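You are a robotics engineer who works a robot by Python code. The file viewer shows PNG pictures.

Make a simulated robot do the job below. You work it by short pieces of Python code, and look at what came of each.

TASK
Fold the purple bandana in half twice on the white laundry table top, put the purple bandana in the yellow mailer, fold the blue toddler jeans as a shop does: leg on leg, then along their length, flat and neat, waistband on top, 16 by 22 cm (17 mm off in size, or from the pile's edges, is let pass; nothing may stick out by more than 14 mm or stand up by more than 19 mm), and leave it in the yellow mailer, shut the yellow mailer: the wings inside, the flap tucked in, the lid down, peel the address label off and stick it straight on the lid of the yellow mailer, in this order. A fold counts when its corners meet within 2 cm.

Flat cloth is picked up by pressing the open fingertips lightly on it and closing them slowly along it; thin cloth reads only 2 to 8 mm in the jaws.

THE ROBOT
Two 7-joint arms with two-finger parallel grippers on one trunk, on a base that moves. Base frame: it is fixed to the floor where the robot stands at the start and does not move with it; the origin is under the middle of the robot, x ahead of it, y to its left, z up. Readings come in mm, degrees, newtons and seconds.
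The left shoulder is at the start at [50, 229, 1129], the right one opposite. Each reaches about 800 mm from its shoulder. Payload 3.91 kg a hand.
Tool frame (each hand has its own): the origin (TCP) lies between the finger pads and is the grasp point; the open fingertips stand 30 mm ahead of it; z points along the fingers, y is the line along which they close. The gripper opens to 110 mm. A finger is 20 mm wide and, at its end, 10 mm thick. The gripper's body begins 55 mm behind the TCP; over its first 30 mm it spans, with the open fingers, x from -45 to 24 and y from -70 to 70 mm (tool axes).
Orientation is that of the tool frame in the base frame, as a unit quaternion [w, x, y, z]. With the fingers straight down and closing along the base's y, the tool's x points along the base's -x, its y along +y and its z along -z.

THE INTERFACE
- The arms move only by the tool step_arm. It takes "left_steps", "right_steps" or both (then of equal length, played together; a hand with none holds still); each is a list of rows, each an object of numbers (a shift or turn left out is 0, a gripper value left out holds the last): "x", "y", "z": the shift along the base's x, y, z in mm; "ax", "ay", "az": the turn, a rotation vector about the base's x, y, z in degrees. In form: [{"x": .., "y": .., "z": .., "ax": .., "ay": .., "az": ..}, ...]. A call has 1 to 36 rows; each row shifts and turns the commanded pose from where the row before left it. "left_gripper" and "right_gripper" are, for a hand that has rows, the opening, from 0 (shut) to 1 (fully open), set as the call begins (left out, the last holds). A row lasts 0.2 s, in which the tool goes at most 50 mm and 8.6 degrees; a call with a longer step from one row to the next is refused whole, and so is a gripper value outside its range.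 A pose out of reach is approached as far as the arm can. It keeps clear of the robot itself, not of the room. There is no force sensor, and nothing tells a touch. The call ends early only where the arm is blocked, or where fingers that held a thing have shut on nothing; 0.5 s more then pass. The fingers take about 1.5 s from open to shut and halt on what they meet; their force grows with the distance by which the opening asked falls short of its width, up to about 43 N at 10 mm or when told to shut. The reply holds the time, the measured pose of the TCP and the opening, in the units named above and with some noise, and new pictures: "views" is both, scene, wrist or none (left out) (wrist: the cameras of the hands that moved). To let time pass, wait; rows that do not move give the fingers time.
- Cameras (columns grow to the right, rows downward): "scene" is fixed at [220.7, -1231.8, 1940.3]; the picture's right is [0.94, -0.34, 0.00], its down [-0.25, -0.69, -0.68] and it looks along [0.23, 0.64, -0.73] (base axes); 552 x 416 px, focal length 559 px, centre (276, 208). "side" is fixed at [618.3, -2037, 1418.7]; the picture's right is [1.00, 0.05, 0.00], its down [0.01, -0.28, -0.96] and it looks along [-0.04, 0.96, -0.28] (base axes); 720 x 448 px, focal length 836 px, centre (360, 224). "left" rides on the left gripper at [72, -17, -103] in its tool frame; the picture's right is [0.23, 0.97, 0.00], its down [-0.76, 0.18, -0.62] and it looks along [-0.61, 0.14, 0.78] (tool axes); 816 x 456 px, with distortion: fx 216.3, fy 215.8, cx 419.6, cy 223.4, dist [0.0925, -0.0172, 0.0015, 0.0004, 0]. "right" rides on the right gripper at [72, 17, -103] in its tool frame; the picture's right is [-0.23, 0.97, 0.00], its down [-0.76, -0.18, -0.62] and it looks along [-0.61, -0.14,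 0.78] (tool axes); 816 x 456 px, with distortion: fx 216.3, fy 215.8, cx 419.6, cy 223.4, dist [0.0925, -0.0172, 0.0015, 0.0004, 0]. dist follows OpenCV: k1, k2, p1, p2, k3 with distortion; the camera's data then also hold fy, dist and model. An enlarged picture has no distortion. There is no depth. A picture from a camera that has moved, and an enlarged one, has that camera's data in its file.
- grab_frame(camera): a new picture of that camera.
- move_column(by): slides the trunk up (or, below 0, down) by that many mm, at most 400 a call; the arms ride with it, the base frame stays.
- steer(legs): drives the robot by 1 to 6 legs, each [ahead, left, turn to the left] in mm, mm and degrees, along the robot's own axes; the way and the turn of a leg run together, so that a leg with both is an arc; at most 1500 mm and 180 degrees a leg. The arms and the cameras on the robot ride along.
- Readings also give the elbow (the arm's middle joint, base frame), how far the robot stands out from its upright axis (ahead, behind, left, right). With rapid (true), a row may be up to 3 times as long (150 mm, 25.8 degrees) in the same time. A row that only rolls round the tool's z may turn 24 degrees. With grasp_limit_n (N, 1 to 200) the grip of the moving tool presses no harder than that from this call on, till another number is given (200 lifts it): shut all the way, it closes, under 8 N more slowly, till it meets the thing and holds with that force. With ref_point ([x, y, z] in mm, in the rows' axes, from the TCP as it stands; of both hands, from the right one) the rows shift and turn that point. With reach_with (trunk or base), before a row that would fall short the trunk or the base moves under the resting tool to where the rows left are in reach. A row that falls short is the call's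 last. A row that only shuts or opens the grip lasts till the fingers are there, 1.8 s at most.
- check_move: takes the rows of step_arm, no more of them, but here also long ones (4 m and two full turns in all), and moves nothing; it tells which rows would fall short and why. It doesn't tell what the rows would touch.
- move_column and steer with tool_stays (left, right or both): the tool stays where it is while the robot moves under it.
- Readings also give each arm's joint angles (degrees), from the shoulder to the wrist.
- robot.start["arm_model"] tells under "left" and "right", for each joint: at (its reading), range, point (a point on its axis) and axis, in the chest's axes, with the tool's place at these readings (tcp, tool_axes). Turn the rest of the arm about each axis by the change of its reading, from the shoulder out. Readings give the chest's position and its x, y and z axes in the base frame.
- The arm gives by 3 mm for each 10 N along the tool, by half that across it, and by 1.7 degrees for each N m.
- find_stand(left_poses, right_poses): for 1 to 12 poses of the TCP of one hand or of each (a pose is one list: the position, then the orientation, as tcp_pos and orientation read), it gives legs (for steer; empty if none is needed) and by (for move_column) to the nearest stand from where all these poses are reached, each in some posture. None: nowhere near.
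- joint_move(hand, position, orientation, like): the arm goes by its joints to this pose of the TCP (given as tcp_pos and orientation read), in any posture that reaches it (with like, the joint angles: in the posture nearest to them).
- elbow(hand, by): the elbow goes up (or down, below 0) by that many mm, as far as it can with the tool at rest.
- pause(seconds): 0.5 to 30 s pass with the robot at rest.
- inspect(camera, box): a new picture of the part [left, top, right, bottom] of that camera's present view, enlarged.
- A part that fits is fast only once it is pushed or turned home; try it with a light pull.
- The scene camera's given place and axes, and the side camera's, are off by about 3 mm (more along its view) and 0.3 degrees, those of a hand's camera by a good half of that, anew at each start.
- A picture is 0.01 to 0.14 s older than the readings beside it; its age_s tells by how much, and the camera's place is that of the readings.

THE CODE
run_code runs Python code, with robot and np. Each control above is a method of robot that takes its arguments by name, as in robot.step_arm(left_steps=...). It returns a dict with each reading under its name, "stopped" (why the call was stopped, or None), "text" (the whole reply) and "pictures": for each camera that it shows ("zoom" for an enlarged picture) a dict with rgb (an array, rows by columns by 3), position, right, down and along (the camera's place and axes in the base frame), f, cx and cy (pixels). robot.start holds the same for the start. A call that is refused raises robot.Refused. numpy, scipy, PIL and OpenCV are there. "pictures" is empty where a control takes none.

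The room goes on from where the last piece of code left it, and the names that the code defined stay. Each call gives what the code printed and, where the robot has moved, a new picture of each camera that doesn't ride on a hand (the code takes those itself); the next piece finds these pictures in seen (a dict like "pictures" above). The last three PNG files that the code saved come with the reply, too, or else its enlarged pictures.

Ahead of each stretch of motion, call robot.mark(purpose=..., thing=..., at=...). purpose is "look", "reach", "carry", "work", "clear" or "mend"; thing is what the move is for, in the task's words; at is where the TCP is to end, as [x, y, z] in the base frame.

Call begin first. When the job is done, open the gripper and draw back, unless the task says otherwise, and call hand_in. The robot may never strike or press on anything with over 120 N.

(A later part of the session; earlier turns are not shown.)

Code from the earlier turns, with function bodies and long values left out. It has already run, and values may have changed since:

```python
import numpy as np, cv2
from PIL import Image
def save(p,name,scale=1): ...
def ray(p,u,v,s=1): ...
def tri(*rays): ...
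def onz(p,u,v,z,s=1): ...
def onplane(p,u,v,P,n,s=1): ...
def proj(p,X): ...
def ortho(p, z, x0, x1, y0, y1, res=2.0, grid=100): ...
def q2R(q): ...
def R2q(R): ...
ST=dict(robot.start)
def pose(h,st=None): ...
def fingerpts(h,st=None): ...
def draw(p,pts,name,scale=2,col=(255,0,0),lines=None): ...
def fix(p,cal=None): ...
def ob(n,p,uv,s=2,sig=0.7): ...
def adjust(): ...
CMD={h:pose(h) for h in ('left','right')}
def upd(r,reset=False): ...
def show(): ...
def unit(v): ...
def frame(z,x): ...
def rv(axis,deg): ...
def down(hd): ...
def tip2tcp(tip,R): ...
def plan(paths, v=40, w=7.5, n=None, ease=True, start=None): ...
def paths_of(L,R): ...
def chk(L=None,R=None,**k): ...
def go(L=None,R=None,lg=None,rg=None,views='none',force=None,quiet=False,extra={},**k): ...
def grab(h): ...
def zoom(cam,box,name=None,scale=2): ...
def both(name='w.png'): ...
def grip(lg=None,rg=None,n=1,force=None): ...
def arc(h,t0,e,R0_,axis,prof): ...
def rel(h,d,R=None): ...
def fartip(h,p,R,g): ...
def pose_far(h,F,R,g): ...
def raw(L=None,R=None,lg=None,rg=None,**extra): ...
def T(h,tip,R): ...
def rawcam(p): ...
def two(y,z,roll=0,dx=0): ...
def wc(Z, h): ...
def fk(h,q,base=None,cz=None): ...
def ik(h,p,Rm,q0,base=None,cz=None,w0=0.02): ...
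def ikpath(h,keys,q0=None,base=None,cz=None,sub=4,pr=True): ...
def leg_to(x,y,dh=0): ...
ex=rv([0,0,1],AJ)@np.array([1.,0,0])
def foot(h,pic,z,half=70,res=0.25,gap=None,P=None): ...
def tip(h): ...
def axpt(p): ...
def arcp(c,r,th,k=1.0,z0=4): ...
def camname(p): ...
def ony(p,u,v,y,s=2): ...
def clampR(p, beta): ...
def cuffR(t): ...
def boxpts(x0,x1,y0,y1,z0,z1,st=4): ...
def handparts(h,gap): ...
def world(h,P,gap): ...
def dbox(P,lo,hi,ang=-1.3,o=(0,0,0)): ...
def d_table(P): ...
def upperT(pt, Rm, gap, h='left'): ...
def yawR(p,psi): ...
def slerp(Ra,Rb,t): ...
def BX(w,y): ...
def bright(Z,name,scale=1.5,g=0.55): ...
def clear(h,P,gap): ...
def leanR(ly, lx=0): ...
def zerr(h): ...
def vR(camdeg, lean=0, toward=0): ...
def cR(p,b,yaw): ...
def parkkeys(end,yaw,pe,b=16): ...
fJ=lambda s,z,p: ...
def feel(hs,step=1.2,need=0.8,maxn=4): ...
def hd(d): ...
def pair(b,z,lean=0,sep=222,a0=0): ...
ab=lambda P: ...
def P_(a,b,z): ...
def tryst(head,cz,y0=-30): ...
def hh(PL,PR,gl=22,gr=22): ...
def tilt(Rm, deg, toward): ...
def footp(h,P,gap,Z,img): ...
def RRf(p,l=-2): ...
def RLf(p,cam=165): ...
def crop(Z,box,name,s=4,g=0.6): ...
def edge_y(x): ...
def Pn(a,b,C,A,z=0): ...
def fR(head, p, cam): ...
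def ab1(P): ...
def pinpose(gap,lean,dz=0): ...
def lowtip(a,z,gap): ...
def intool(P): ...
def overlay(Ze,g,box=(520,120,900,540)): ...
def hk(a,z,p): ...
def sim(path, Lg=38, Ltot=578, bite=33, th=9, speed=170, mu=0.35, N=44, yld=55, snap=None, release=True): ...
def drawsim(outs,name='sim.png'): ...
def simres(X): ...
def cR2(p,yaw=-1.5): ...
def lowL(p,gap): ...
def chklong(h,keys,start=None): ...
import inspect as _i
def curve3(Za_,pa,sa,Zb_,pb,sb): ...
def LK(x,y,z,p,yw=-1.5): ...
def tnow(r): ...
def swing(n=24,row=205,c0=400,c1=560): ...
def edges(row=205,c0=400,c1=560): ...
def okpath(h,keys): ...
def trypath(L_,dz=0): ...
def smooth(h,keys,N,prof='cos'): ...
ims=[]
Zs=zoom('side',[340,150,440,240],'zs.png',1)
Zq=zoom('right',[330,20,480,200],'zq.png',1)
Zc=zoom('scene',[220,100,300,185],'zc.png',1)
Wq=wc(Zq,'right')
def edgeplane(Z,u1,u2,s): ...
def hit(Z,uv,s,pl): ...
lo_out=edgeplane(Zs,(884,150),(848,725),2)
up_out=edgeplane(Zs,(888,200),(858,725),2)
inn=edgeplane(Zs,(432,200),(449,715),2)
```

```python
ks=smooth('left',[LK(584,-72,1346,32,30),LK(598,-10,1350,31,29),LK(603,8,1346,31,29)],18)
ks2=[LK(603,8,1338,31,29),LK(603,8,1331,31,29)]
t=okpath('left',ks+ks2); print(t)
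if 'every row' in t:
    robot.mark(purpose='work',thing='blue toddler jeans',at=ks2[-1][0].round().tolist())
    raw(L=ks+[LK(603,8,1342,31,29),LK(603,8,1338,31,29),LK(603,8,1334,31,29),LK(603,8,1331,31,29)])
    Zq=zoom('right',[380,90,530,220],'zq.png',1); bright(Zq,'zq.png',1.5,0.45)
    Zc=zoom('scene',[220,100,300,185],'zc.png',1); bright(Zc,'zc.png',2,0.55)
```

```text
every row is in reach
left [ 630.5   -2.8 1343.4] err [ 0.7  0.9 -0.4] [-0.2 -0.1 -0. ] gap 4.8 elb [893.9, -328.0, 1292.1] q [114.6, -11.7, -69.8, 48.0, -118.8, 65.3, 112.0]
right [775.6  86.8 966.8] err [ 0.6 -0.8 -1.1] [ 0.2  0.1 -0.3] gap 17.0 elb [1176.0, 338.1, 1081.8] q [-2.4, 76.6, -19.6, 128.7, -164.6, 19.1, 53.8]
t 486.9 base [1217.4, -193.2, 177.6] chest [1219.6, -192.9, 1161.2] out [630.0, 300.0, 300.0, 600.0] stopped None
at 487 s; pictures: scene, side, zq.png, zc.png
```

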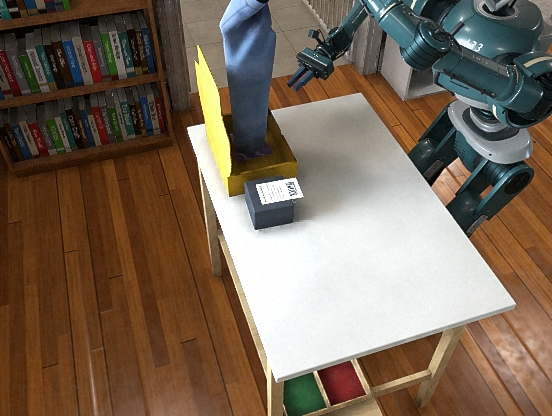

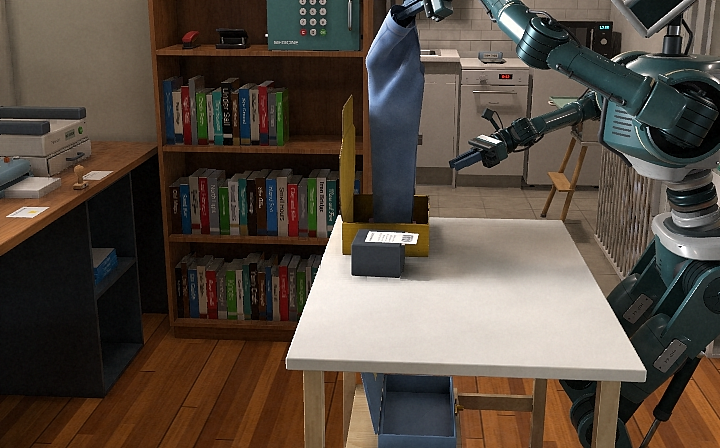

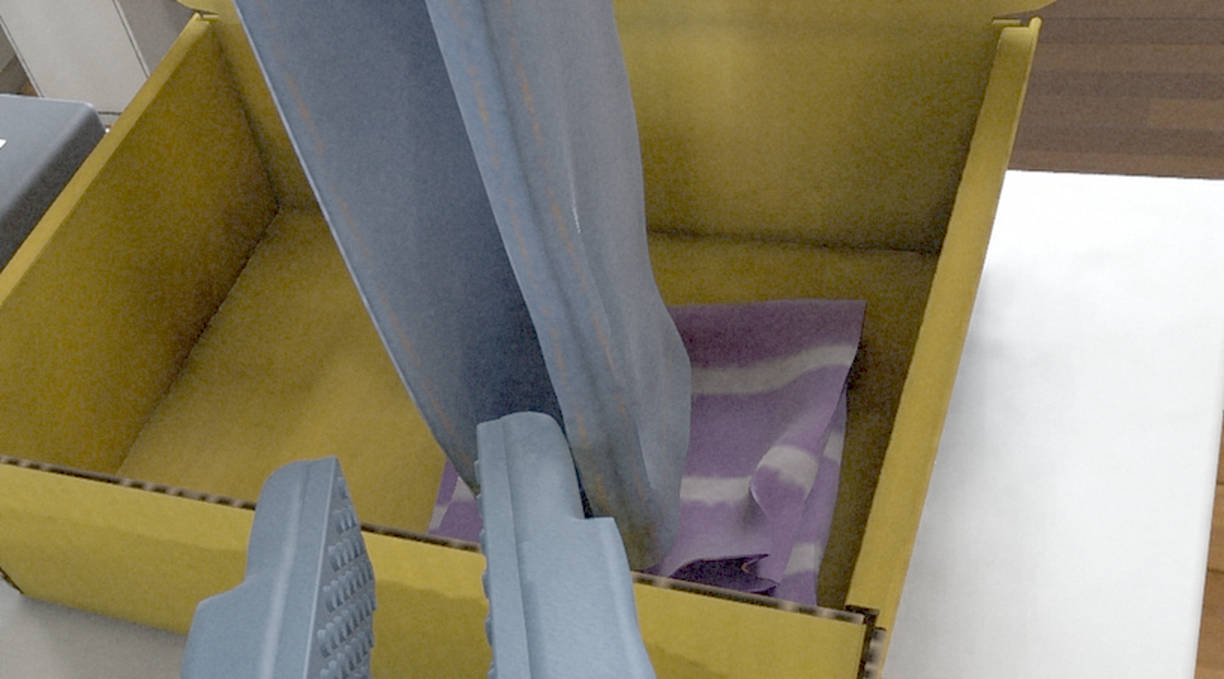

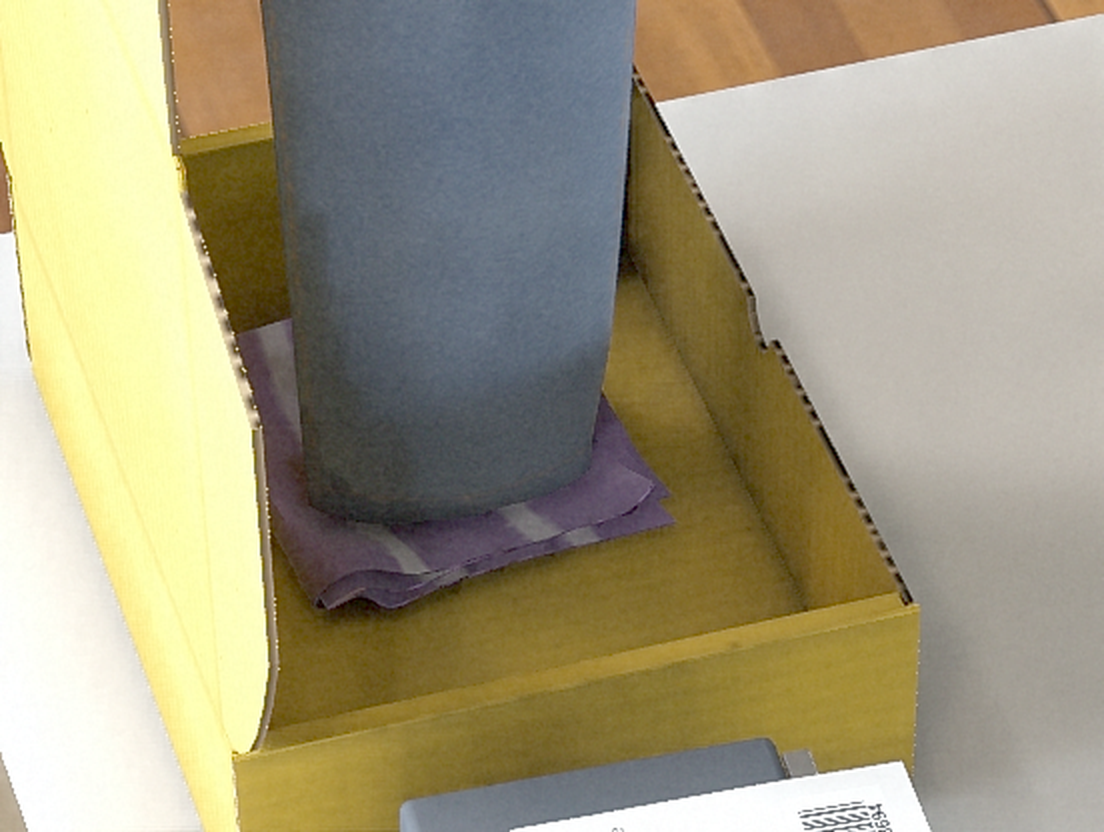

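```python
Wq=wc(Zq,'right'); print(onz(Zc,312,500,790,2),onz(Zc,450,516,788,2),onz(Zc,590,465,788,2))
ks=smooth('left',[LK(603,-12,1329,31,29),LK(602,-34,1324,31,29)],10)
raw(L=ks,R=[CMD['right']]*len(ks),rg=100)
Zq=zoom('right',[380,90,530,220],'zq.png',1); bright(Zq,'zq.png',1.5,0.45)
Zc=zoom('scene',[220,100,300,185],'zc.png',1); bright(Zc,'zc.png',2,0.55)
```

```text
[552.6  33.3 790. ] [592.   13.7 788. ] [641.5  21.9 788. ]
left [ 628.9  -44.7 1336.2] err [ 0.1  1.  -0.6] [-0.1 -0.2  0. ] gap 4.8 elb [879.1, -375.0, 1284.0] q [112.1, -2.7, -69.8, 59.9, -119.1, 67.3, 114.2]
right [775.3  87.2 967.1] err [ 0.3 -0.4 -0.8] [ 0.1  0.  -0.3] gap 99.6 elb [1176.0, 337.9, 1083.1] q [-2.1, 76.7, -19.8, 128.7, -164.3, 19.1, 53.6]
t 490.4 base [1217.4, -193.2, 177.6] chest [1219.5, -192.9, 1161.2] out [630.0, 300.0, 300.0, 600.0] stopped None
at 491 s; pictures: scene, side, zq.png, zc.png
```

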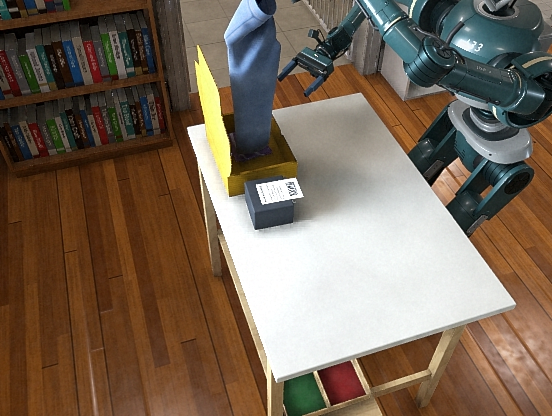

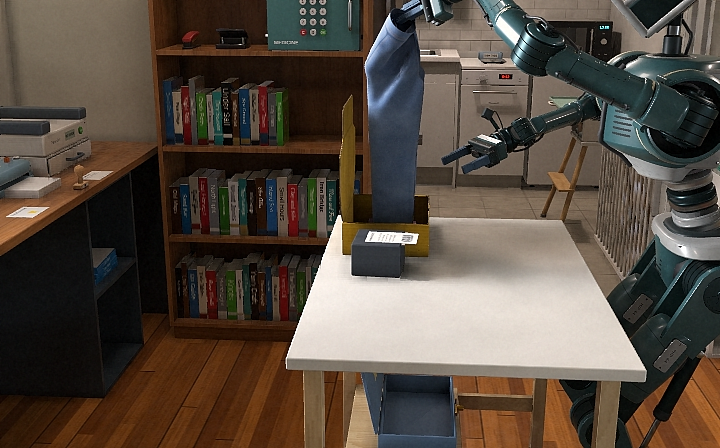

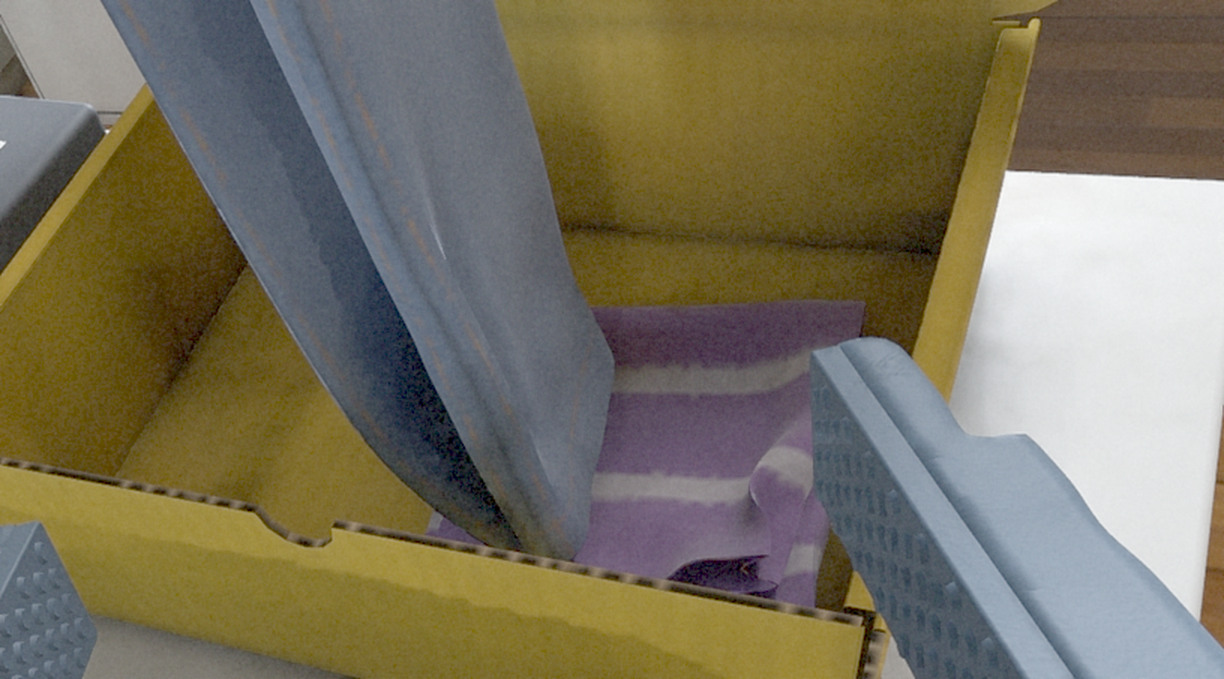

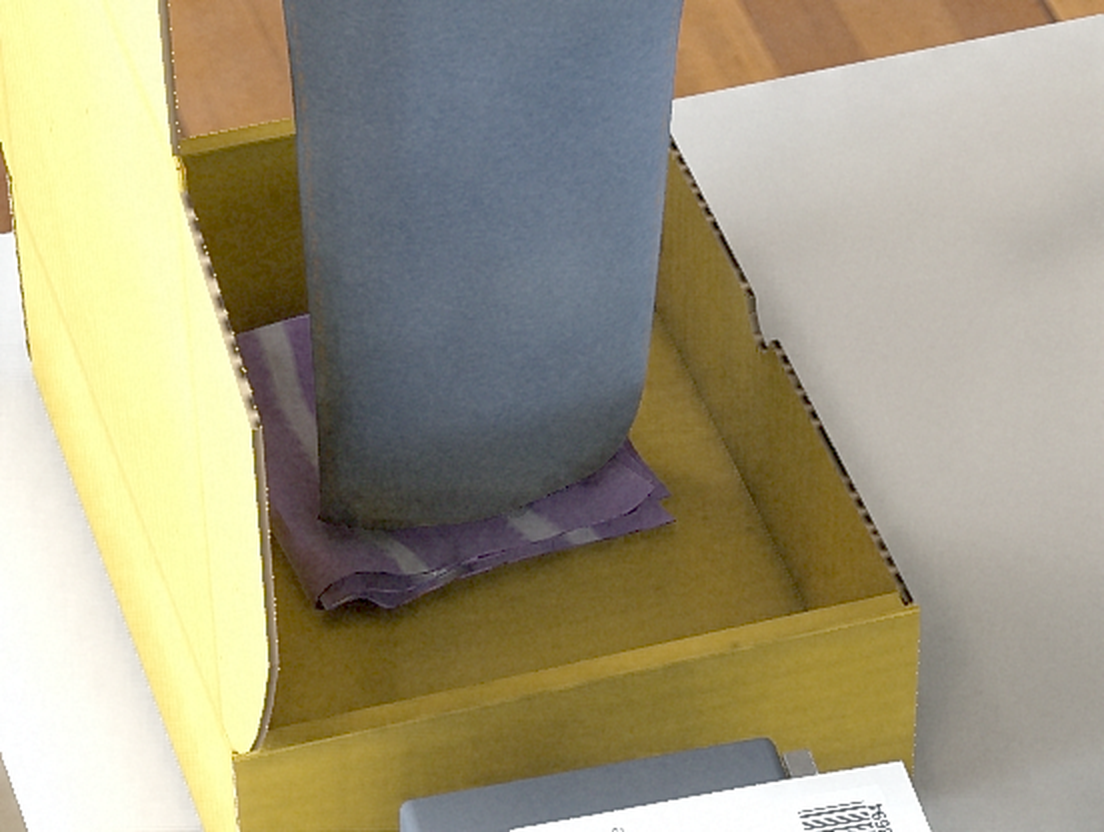

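```python
Wq=wc(Zq,'right')
print('upper in',[onz(Wq,613,362,z,1.5) for z in (790,798)],'upper out',[onz(Wq,572,560,z,1.5) for z in (790,800)],'lower out',onz(Wq,520,550,790,1.5))
print('lower in',onz(Zc,320,517,794,2))
print('lower outer edge',[hit(Wq,u,1.5,(np.array([645.,0,0]),ex)) for u in [(105,0),(220,220),(330,390),(380,455),(440,510),(500,548)]])
print('upper outer edge',[hit(Wq,u,1.5,(np.array([648.,0,0]),ex)) for u in [(285,0),(400,230),(480,400),(530,500),(560,555)]])
p_=[(-12,1345,50),(-12,1331,50),(-34,1324,50),(-60,1308,50),(-95,1272,50),(-122,1232,50),(-112,1205,50),(-70,1165,50),(-5,1105,45),(55,1048,40),(92,1008,36),(84,975,38),(40,925,45),(-10,880,55),(-50,842,62),(-72,822,68)]
outs=[sim(p_,Lg,Ltot=572,bite=28,mu=0.9) for Lg in (24,32)]
for o in outs: print(simres(o[-1]))
drawsim(outs)
```

```text
upper in [array([561.4,  35.4, 790. ]), array([569.3,  38.2, 798. ])] upper out [array([640.6,  44.9, 790. ]), array([647.6,  48. , 800. ])] lower out [639.9  28.6 790. ]
lower in [551.5  20.4 794. ]
lower outer edge [array([644., -30., 956.]), array([644., -25., 906.]), array([645., -13., 855.]), array([645.,  -4., 831.]), array([645.,   9., 811.]), array([646.,  25., 798.])]
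upper outer edge [array([648.,  12., 958.]), array([649.,  23., 910.]), array([649.,  32., 862.]), array([649.,  40., 826.]), array([649.,  45., 804.])]
{'cuff': array([-49., 784.]), 'waist': array([-87., 803.]), 'nose1': -128, 'nose2': 78, 'top': 820}
{'cuff': array([-44., 784.]), 'waist': array([-104.,  813.]), 'nose1': -127, 'nose2': 31, 'top': 841}
at 491 s; pictures: sim.png
```

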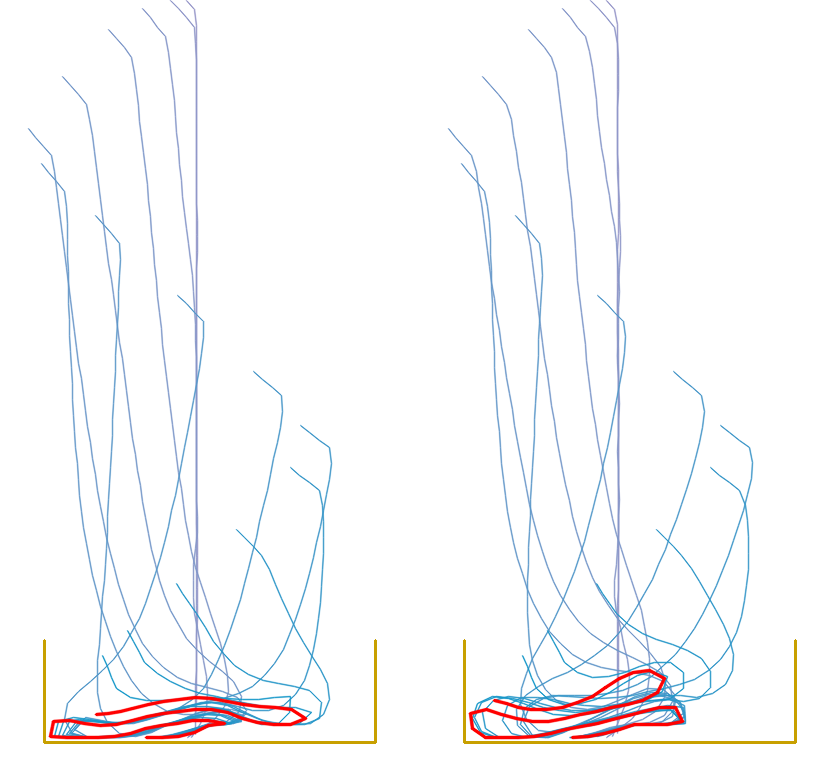

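```python
ks=smooth('left',[LK(601,-62,1315,32,29),LK(599,-92,1294,34,29),LK(597,-112,1268,36,29)],12,'trap')
t=okpath('left',ks); print(t)
raw(L=ks)
Zq=zoom('right',[350,70,520,220],'zq.png',1); bright(Zq,'zq.png',1.5,0.45)
Zc=zoom('scene',[210,40,320,190],'zc.png',1); bright(Zc,'zc.png',2,0.55)
```

```text
every row is in reach
left [ 623.5 -122.4 1282.2] err [ 0.3  0.2 -0.5] [ 0.3 -0.  -0.1] gap 4.8 elb [865.0, -453.2, 1251.1] q [105.8, 12.0, -70.9, 77.6, -118.6, 70.1, 113.9]
right [775.3  87.  967.2] err [ 0.3 -0.6 -0.7] [ 0.2  0.1 -0.3] gap 99.6 elb [1176.0, 337.9, 1083.1] q [-2.1, 76.7, -19.8, 128.7, -164.3, 19.1, 53.6]
t 493.3 base [1217.4, -193.2, 177.6] chest [1219.6, -193.0, 1161.2] out [630.0, 300.0, 340.0, 600.0] stopped None
at 494 s; pictures: scene, side, zq.png, zc.png
```

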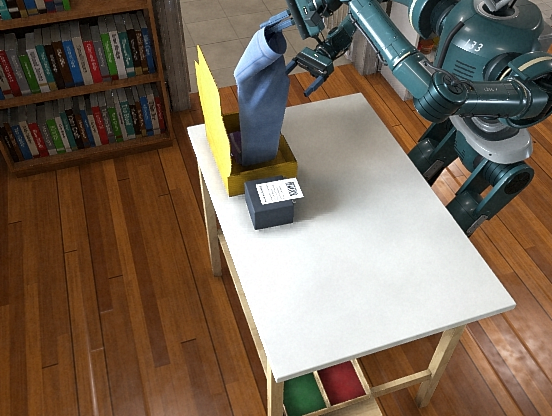

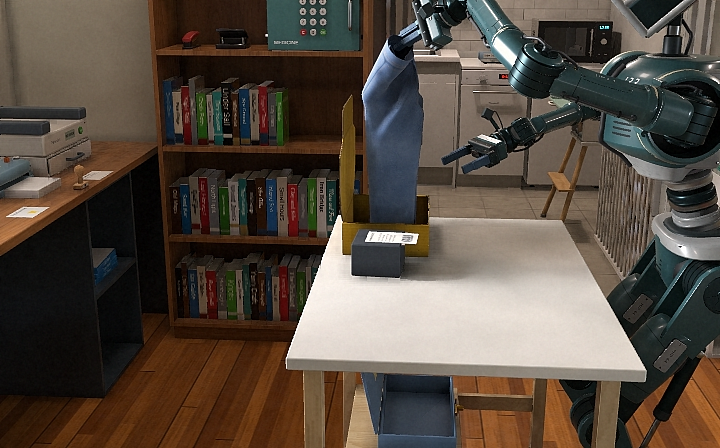

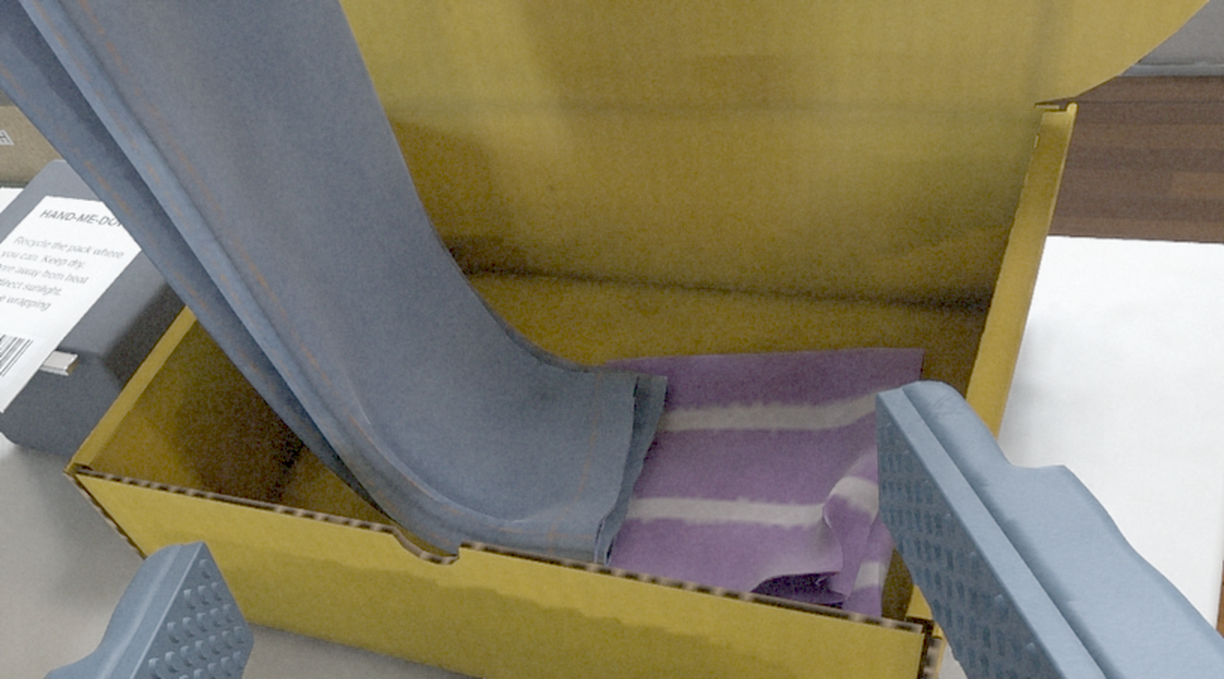

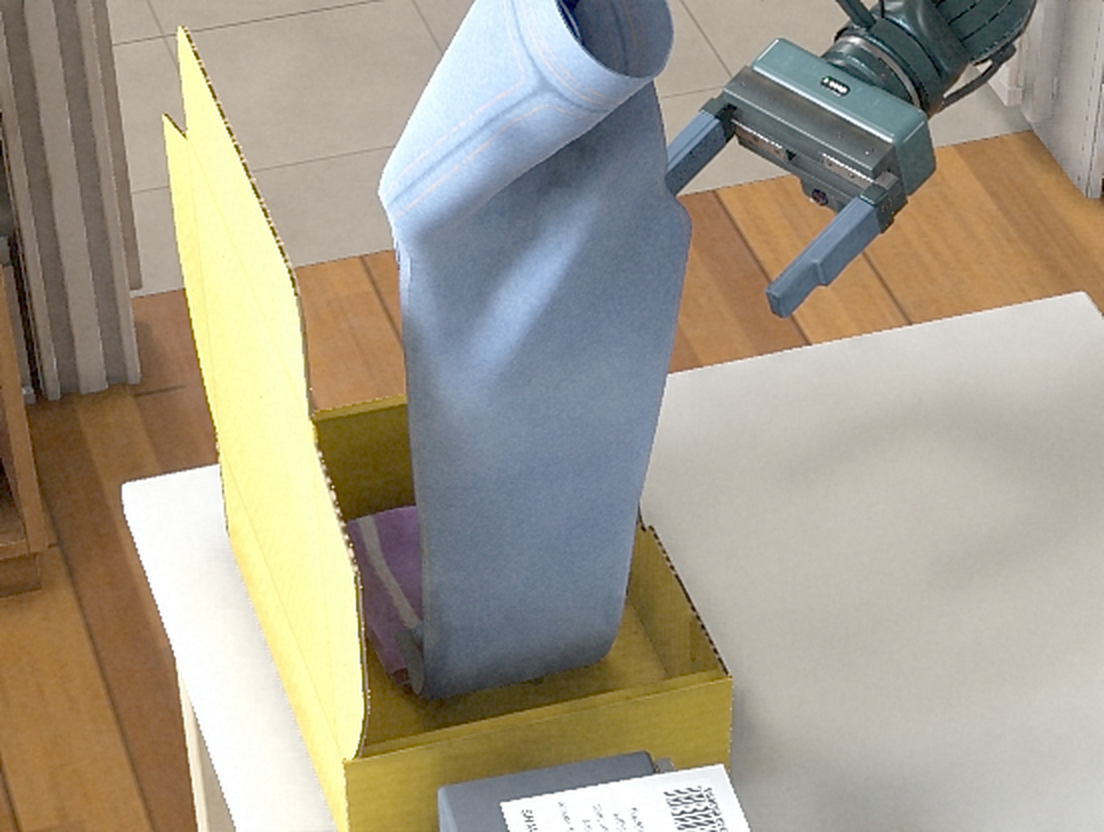

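```python
Wq=wc(Zq,'right')
print('lower in',onz(Wq,667,378,795,1.5),'upper in',onz(Wq,636,375,802,1.5),'outer',onz(Wq,605,560,793,1.5),onz(Wq,597,555,800,1.5))
Zs=zoom('side',[340,30,460,240],'zs.png',1); bright(Zs,'zs.png',2,0.55)
lo=[hit(Wq,u,1.5,(np.array([648.,0,0]),ex)) for u in [(0,95),(140,260),(280,420),(380,510)]]; print('lower outer',lo)
uo_=[hit(Wq,u,1.5,(np.array([650.,0,0]),ex)) for u in [(40,0),(170,210),(290,380),(350,465),(420,520),(500,548),(595,562)]]; print('upper outer',uo_)
ui=[hit(Wq,u,1.5,(np.array([x,0,0]),ex)) for x,u in [(545,(340,0)),(548,(405,160)),(550,(445,245)),(552,(490,310)),(554,(550,355)),(556,(636,375))]]; print('upper inner',ui)
for uv in [(690,700),(700,500),(880,500),(870,700)]: print(ony(Zs,*uv,-80,2))
```

```text
lower in [555.8  19.9 795. ] upper in [562.9  10.9 802. ] outer [640.6  22.7 793. ] [644.   22.2 800. ]
lower outer [array([ 645., -108.,  956.]), array([646., -96., 909.]), array([646., -79., 850.]), array([647., -56., 810.])]
upper outer [array([648., -75., 978.]), array([648., -72., 928.]), array([648., -63., 871.]), array([649., -57., 835.]), array([649., -39., 811.]), array([650., -10., 803.]), array([651.,  25., 805.])]
upper inner [array([543., -73., 924.]), array([546., -68., 874.]), array([548., -62., 843.]), array([551., -50., 817.]), array([553., -28., 799.]), array([556.,   8., 796.])]
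[599. -80. 916.]
[ 603.  -80. 1031.]
[ 703.  -80. 1032.]
[700. -80. 917.]
at 494 s; pictures: zs.png
```

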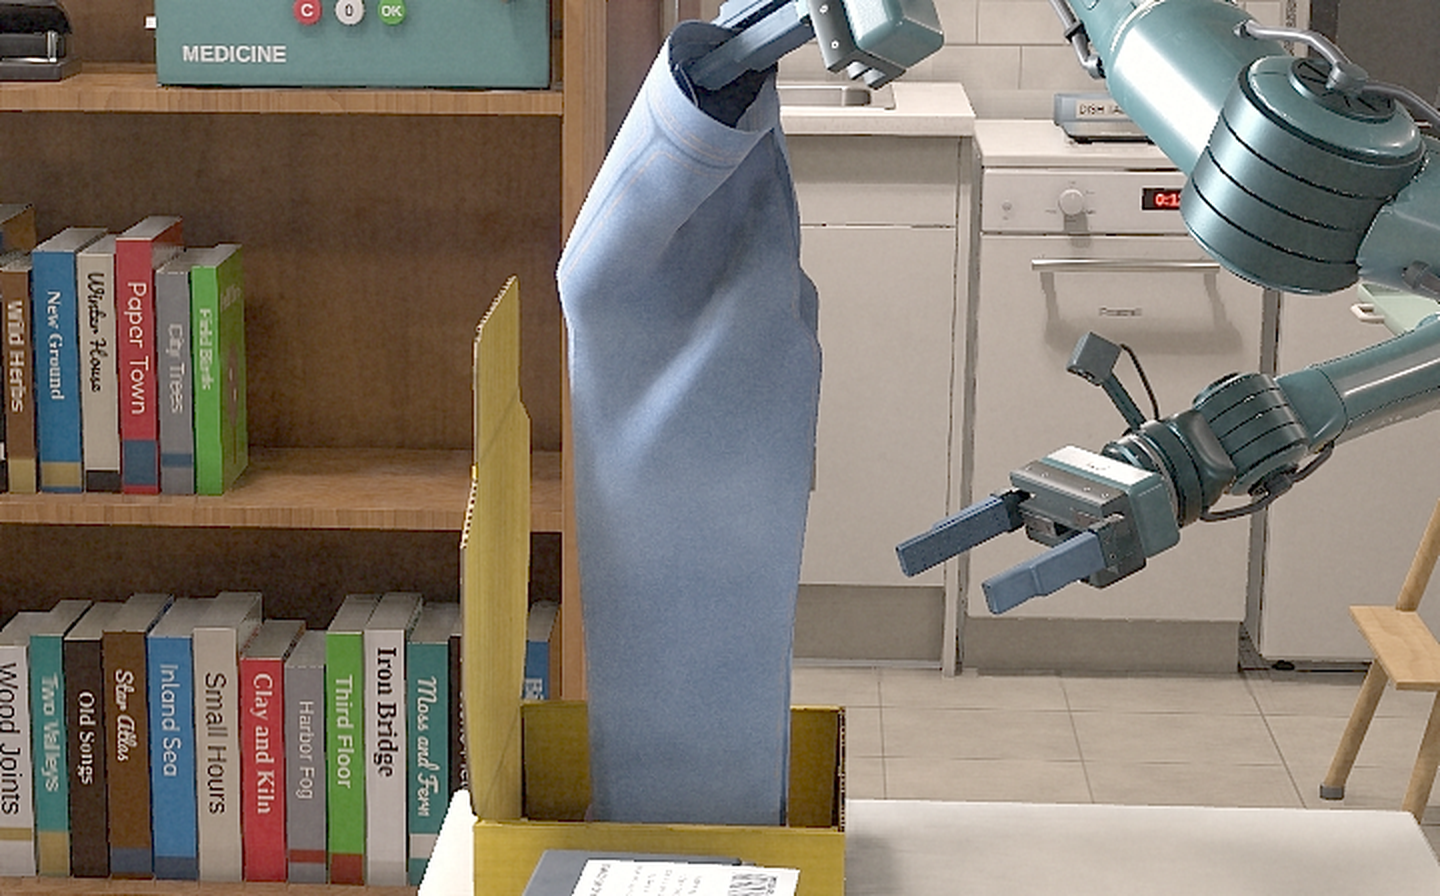

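```python
src=_i.getsource(sim).replace('def sim(','def sim2(').replace("snap=None,","X0=None,")
src=src.replace("    L=np.r_[[bite/3]*3","    if X0 is not None:\n        X0=np.array(X0,float); X0[0]=X[3]; S0=np.r_[0,np.cumsum(np.hypot(*np.diff(X0,axis=0).T))]; X[3:]=np.c_[np.interp(np.linspace(0,S0[-1],N+1),S0,X0[:,0]),np.interp(np.linspace(0,S0[-1],N+1),S0,X0[:,1])]\n    L=np.r_[[bite/3]*3")
src=src.replace("if not held: w[:]=1","if not held: w[:]=1\n        w[-1]=0")
exec(src)
X0=[(-112,1268),(-102,1240),(-98,1100),(-90,960),(-82,910),(-70,850),(-55,815),(-30,797),(20,795)]
print(np.hypot(*np.diff(np.array(X0),axis=0).T).sum())
for Lg in (20,26,32):
  for Lt in (566,574):
    X=sim2([(-112,1268,55),(-112,1268,55)],Lg,Ltot=Lt,bite=28,X0=X0,release=False)[-1]
    print(Lg,Lt,[round(float(np.interp(z,X[:3:-1,1][6:],X[:3:-1,0][6:]))) for z in (815,850,910,960)],X[:,1].min().round())
```

```text
540.7665367498022
20 566 [-51, -67, -81, -89] 794.0
20 574 [-59, -73, -85, -92] 792.0
26 566 [-51, -69, -83, -90] 795.0
26 574 [-60, -76, -87, -93] 793.0
32 566 [-51, -70, -84, -90] 795.0
32 574 [-60, -78, -89, -94] 794.0
at 494 s; pictures: none, as the robot has not moved
```

```python
def mkpath(ya,za,yb,zb,yf=-74,bow=12):
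    return [(-112,1268,55),(ya,za,55),(ya+10,za-22,55),((ya+yb)/2,(za+zb)/2-6,52),(yb-8,zb+22,48),(yb,zb,48),(yb-10,zb-26,50),((yb+yf)/2+bow*0.6,(zb+825)/2-10+bow*0.7,55),(yf+14,836,62),(yf,822,66)]
for prm in [(-118,1240,95,1015),(-122,1235,100,1005),(-114,1250,100,1020),(-116,1245,110,1000),(-110,1255,105,1010),(-110,1255,95,1030)]:
    print(prm,[simres(sim2(mkpath(*prm),Lg,Ltot=569,bite=28,X0=X0,speed=130,th=8)[-1]) for Lg in (22,30)])
outs=[sim2(mkpath(-114,1250,100,1020),Lg,Ltot=569,bite=28,X0=X0,speed=130,th=8) for Lg in (22,30)]; drawsim(outs)
```

```text
(-118, 1240, 95, 1015) [{'cuff': array([ 20., 795.]), 'waist': array([-94., 801.]), 'nose1': -128, 'nose2': 97, 'top': 819}, {'cuff': array([ 20., 795.]), 'waist': array([-94., 805.]), 'nose1': -128, 'nose2': 94, 'top': 823}]
(-122, 1235, 100, 1005) [{'cuff': array([ 20., 795.]), 'waist': array([-95., 801.]), 'nose1': -128, 'nose2': 96, 'top': 820}, {'cuff': array([ 20., 795.]), 'waist': array([-93., 805.]), 'nose1': -128, 'nose2': 96, 'top': 823}]
(-114, 1250, 100, 1020) [{'cuff': array([ 20., 795.]), 'waist': array([-94., 801.]), 'nose1': -128, 'nose2': 97, 'top': 819}, {'cuff': array([ 20., 795.]), 'waist': array([-95., 805.]), 'nose1': -128, 'nose2': 93, 'top': 823}]
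(-116, 1245, 110, 1000) [{'cuff': array([ 20., 795.]), 'waist': array([-94., 801.]), 'nose1': -128, 'nose2': 96, 'top': 820}, {'cuff': array([ 20., 795.]), 'waist': array([-92., 805.]), 'nose1': -128, 'nose2': 96, 'top': 822}]
(-110, 1255, 105, 1010) [{'cuff': array([ 20., 795.]), 'waist': array([-95., 801.]), 'nose1': -128, 'nose2': 96, 'top': 820}, {'cuff': array([ 20., 795.]), 'waist': array([-94., 805.]), 'nose1': -128, 'nose2': 93, 'top': 822}]
(-110, 1255, 95, 1030) [{'cuff': array([ 20., 795.]), 'waist': array([-90., 800.]), 'nose1': -128, 'nose2': 100, 'top': 815}, {'cuff': array([ 20., 795.]), 'waist': array([-99., 807.]), 'nose1': -128, 'nose2': 88, 'top': 825}]
at 494 s; pictures: sim.png
```

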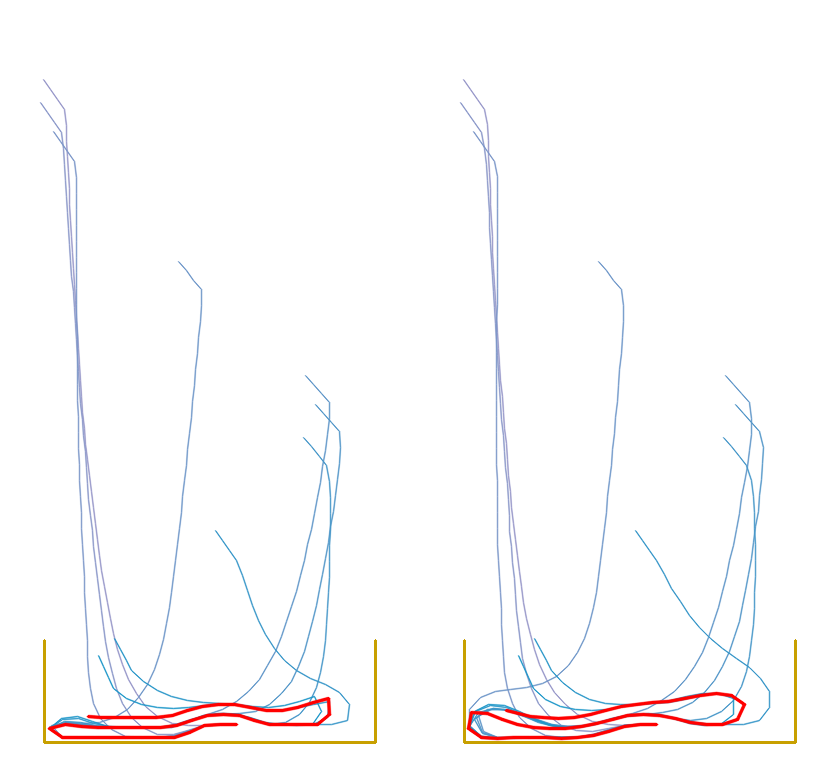

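```python
def mk2(c1,c2,yb,zb,yf=-80):
    return [(-112,1268,55),(-100,1262,55),(-60,c1+60,55),(0,c2,53),(yb-25,(c2-(yb-25)+zb+25)/2,50),(yb,zb,48),(yb-8,zb-18,50),((yb+yf)/2+5,(zb+822)/2+4,55),(yf+14,836,62),(yf,822,66)]
for prm in [(1170,1150,100,1030),(1160,1135,100,1020),(1150,1125,105,1015),(1175,1165,105,1040),(1165,1145,110,1025)]:
    o=[sim2(mk2(*prm),Lg,Ltot=569,bite=28,X0=X0,speed=130,th=8) for Lg in (22,30)]
    print(prm,[(simres(x[-1])['nose1'],simres(x[-1])['nose2'],simres(x[-1])['waist'][0],simres(x[-1])['top']) for x in o])
outs=[sim2(mk2(1165,1145,110,1025),Lg,Ltot=569,bite=28,X0=X0,speed=130,th=8) for Lg in (22,30)]; drawsim(outs)
```

```text
(1170, 1150, 100, 1030) [(-128, 98, np.float64(-100.0), 815), (-122, 96, np.float64(-105.0), 823)]
(1160, 1135, 100, 1020) [(-128, 97, np.float64(-100.0), 816), (-128, 87, np.float64(-102.0), 824)]
(1150, 1125, 105, 1015) [(-128, 95, np.float64(-101.0), 819), (-128, 87, np.float64(-101.0), 824)]
(1175, 1165, 105, 1040) [(-118, 103, np.float64(-100.0), 815), (-127, 94, np.float64(-107.0), 822)]
(1165, 1145, 110, 1025) [(-128, 96, np.float64(-100.0), 818), (-124, 97, np.float64(-104.0), 821)]
at 494 s; pictures: sim.png
```

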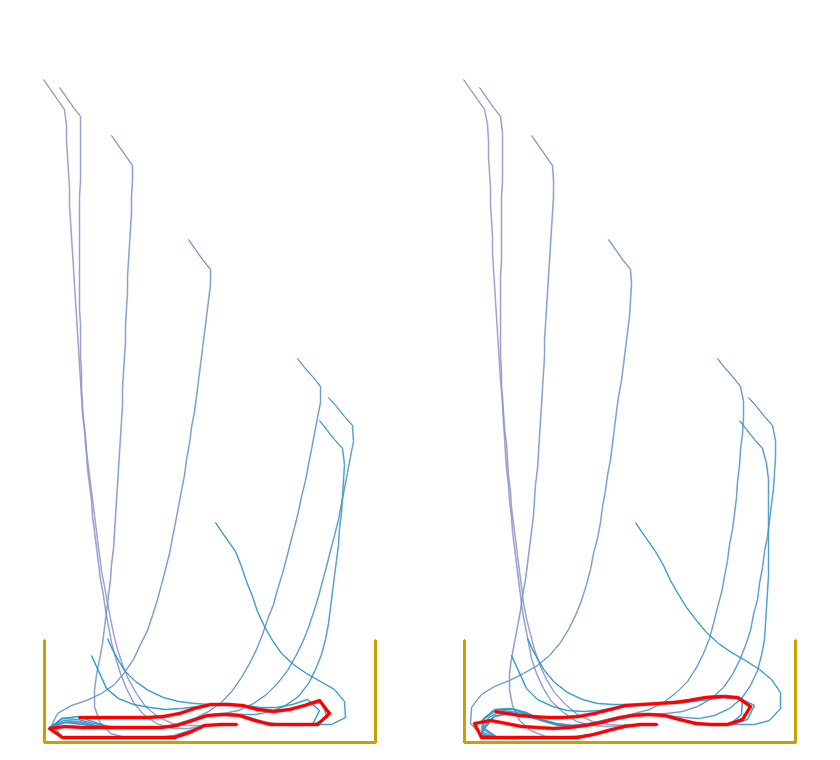

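```python
exec(src.replace('1-7*dt','1-2.0*dt'))
def mk3(pts,yf=-80): return [(-112,1268,55)]+pts+[(yf+14,836,62),(yf,822,66)]
cands={'a':[(-85,1262,55),(-30,1220,55),(30,1150,53),(80,1075,50),(105,1035,48),(97,1015,50),(15,930,55)],
'b':[(-85,1255,55),(-30,1200,55),(30,1130,53),(80,1065,50),(105,1030,48),(97,1010,50),(15,928,55)],
'c':[(-70,1265,55),(-10,1225,55),(50,1150,53),(95,1075,50),(108,1038,48),(97,1018,50),(15,932,55)],
'd':[(-85,1262,55),(-30,1220,55),(30,1150,53),(75,1085,50),(92,1050,48),(88,1025,50),(15,935,55)]}
for k,c in cands.items():
    o=[sim2(mk3(c),Lg,Ltot=569,bite=28,X0=X0,speed=80,th=8) for Lg in (22,30)]
    print(k,[(simres(x[-1])['nose1'],simres(x[-1])['nose2'],simres(x[-1])['waist'][0],simres(x[-1])['top']) for x in o])
    if k=='a': drawsim(o)
```

```text
a [(-106, 114, np.float64(-101.0), 815), (-117, 108, np.float64(-105.0), 819)]
b [(-118, 105, np.float64(-97.0), 815), (-109, 116, np.float64(-97.0), 817)]
c [(-94, 128, np.float64(-107.0), 815), (-118, 102, np.float64(-112.0), 821)]
d [(-106, 118, np.float64(-101.0), 815), (-118, 105, np.float64(-108.0), 820)]
at 494 s; pictures: sim.png
```

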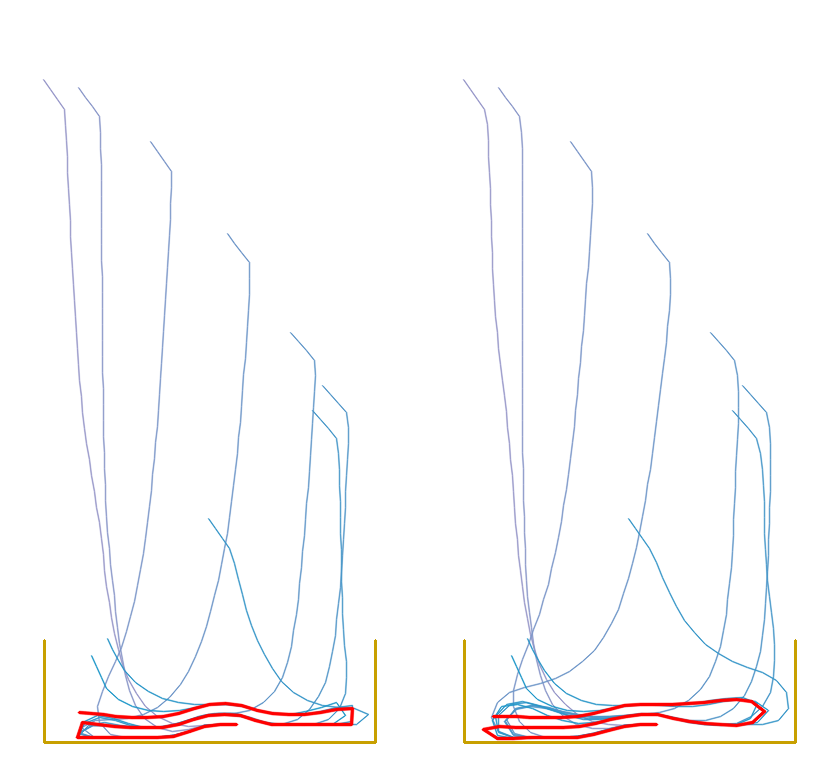

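```python
t=tip('left')
for n,s,c in [('crotch',(558,270),(378,190)),('hip',(820,350),(690,225))]:
    p,e=tri(ray(Zs,*s,2),ray(Zc,*c,2)); print(n,p,e,(p-t).round())
ks=smooth('left',[LK(595,-85,1262,37,29),LK(592,-30,1219,38,28),LK(590,30,1148,38,27)],18,'trap')
t=okpath('left',ks+[LK(589,75,1085,36,26),LK(589,92,1048,34,25),LK(589,88,1025,35,24)]); print(t)
print(hh(LK(589,92,1048,34,25),CMD['right'],6,100),hh(LK(588,88,1025,35,24),CMD['right'],6,100),hh(LK(584,15,935,48,15),CMD['right'],6,100))
robot.mark(purpose='work',thing='blue toddler jeans',at=ks[-1][0].round().tolist())
raw(L=ks)
Zq=zoom('right',[330,50,520,220],'zq.png',1); bright(Zq,'zq.png',1.5,0.45)
Zc=zoom('scene',[200,20,320,190],'zc.png',1); bright(Zc,'zc.png',2,0.55)
```

```text
crotch [ 524.9 -104.1 1160.8] [0.2, 0.2] [ -72.    8. -107.]
hip [ 666.5 -120.1 1120.9] [0.5, 0.5] [  69.   -8. -147.]
every row is in reach
(108, 'wrist', 'cam') (97, 'rail', 'f-') (92, 'back', 'f-')
left [ 615.6   19.5 1162.4] err [ 0.1  0.4 -1.1] [-0.1 -0.1 -0. ] gap 4.8 elb [865.9, -332.0, 1205.1] q [97.7, -10.5, -79.7, 58.1, -129.3, 60.1, 119.1]
right [775.4  87.1 967.2] err [ 0.4 -0.5 -0.7] [ 0.1  0.  -0.3] gap 99.6 elb [1176.0, 337.9, 1083.1] q [-2.1, 76.7, -19.8, 128.7, -164.3, 19.1, 53.6]
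t 497.8 base [1217.4, -193.2, 177.6] chest [1219.7, -192.9, 1161.2] out [650.0, 300.0, 300.0, 600.0] stopped None
at 498 s; pictures: scene, side, zq.png, zc.png
```

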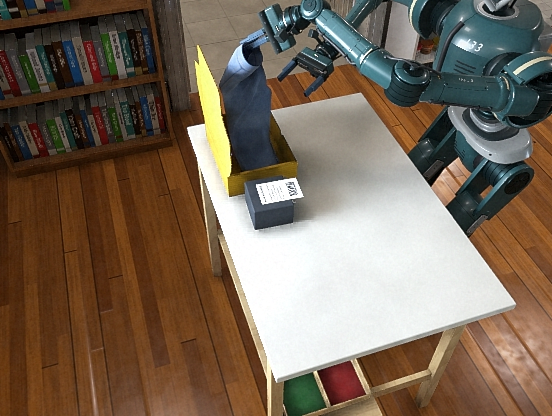

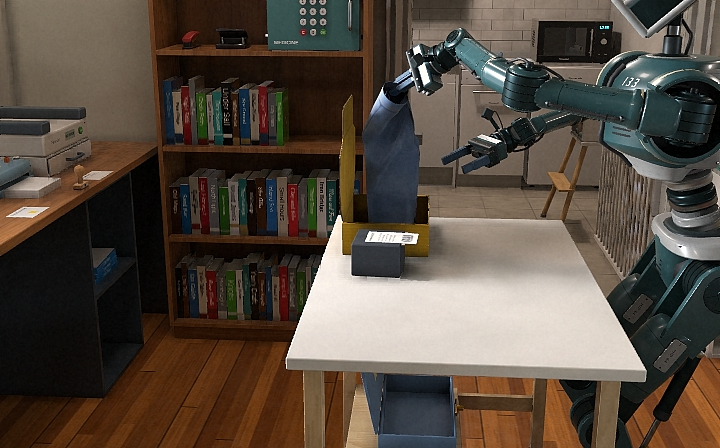

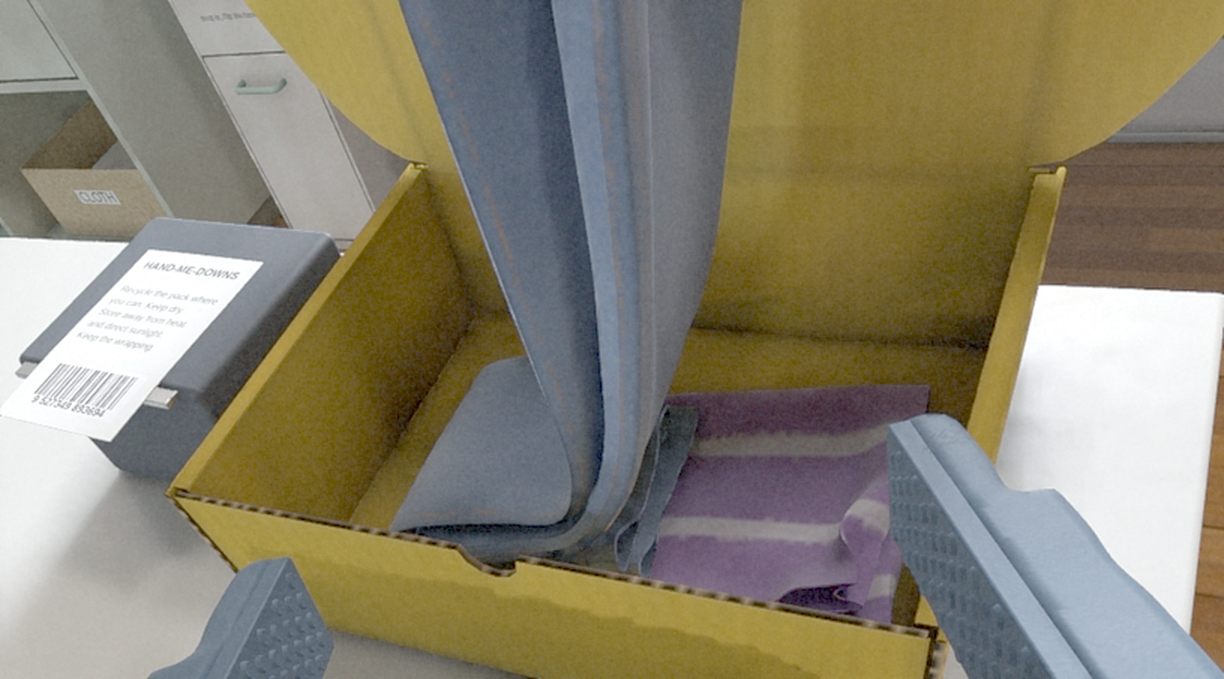

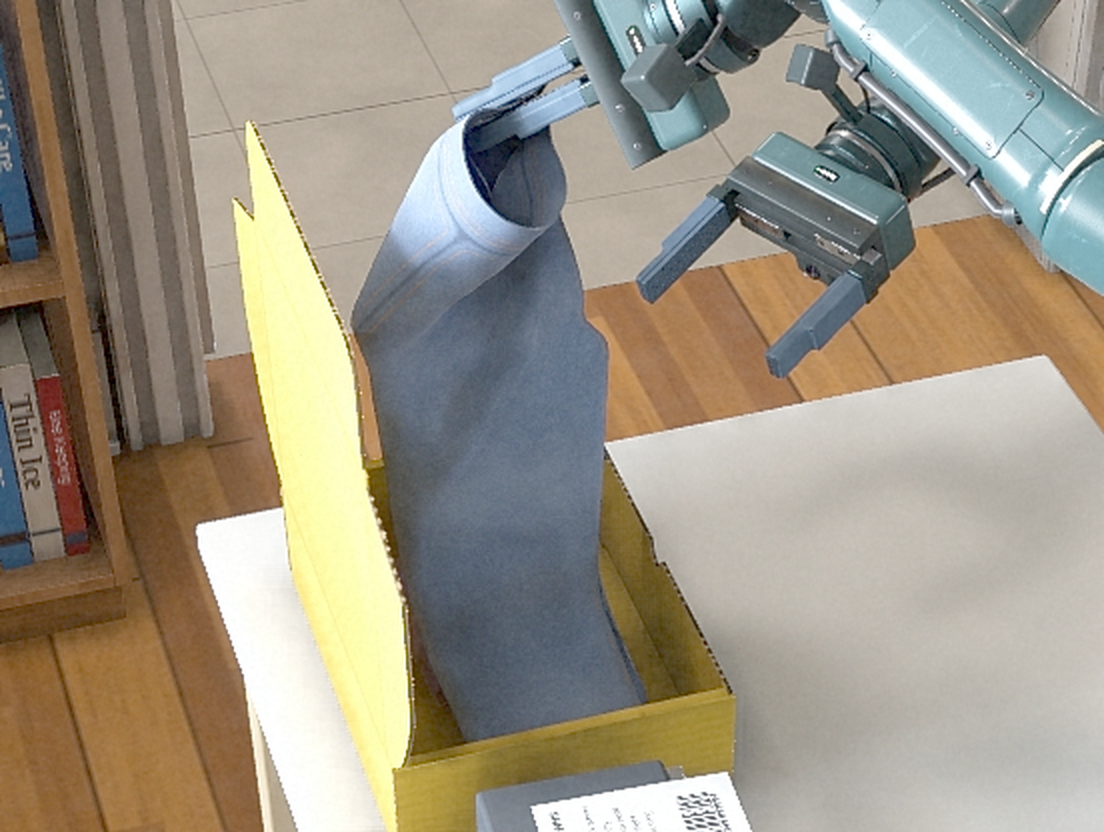

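```python
Wq=wc(Zq,'right')
for u in [(483,368),(440,440),(392,527)]: print(u,[onz(Wq,*u,z,1.5) for z in (795,805,815)])
print('top outer edge',[hit(Wq,u,1.5,(np.array([650.,0,0]),ex)) for u in [(400,528),(480,525),(550,522),(572,500),(565,440),(500,270),(403,0)]])
print('lower ply',[hit(Wq,u,1.5,(np.array([655.,0,0]),ex)) for u in [(400,535),(500,560),(590,540),(615,470),(610,300),(590,0)]])
print('wall foot',onz(Wq,476,316,780.6,1.5),onz(Wq,352,520,780.6,1.5),'cuffs',onz(Wq,697,410,795,1.5),onz(Wq,667,407,803,1.5),onz(Wq,640,575,792,1.5),onz(Wq,620,572,798,1.5))
print('scene edges',onz(Zc,467,740,810,2),onz(Zc,430,660,808,2),onz(Zc,640,700,810,2),onz(Zc,612,630,810,2))
Zl=zoom('left',[150,0,500,300],'zl.png',1); bright(Zl,'zl.png',1.5,0.5)
```

```text
(483, 368) [array([540.4, -91.8, 795. ]), array([551.2, -83.5, 805. ]), array([562. , -75.2, 815. ])]
(440, 440) [array([587.5, -93.2, 795. ]), array([596.6, -84.9, 805. ]), array([605.7, -76.5, 815. ])]
(392, 527) [array([638.7, -92.9, 795. ]), array([645.9, -84.6, 805. ]), array([653. , -76.3, 815. ])]
top outer edge [array([648., -78., 808.]), array([649., -37., 819.]), array([650.,  -5., 828.]), array([650.,   7., 842.]), array([650.,  12., 870.]), array([650.,   9., 929.]), array([650.,   7., 990.])]
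lower ply [array([653., -75., 811.]), array([654., -30., 806.]), array([655.,  13., 828.]), array([656.,  30., 865.]), array([656.,  41., 926.]), array([656.,  50., 990.])]
wall foot [ 487.4 -124.3  780.6] [ 627.8 -126.9  780.6] cuffs [555.3  18.  795. ] [563.3   8.3 803. ] [641.2  20.3 792. ] [645.5  14.7 798. ]
scene edges [540.6 -80.6 810. ] [541.2  -2.6 808. ] [650.2 -82.2 810. ] [655.7 -16.  810. ]
at 498 s; pictures: zl.png
```

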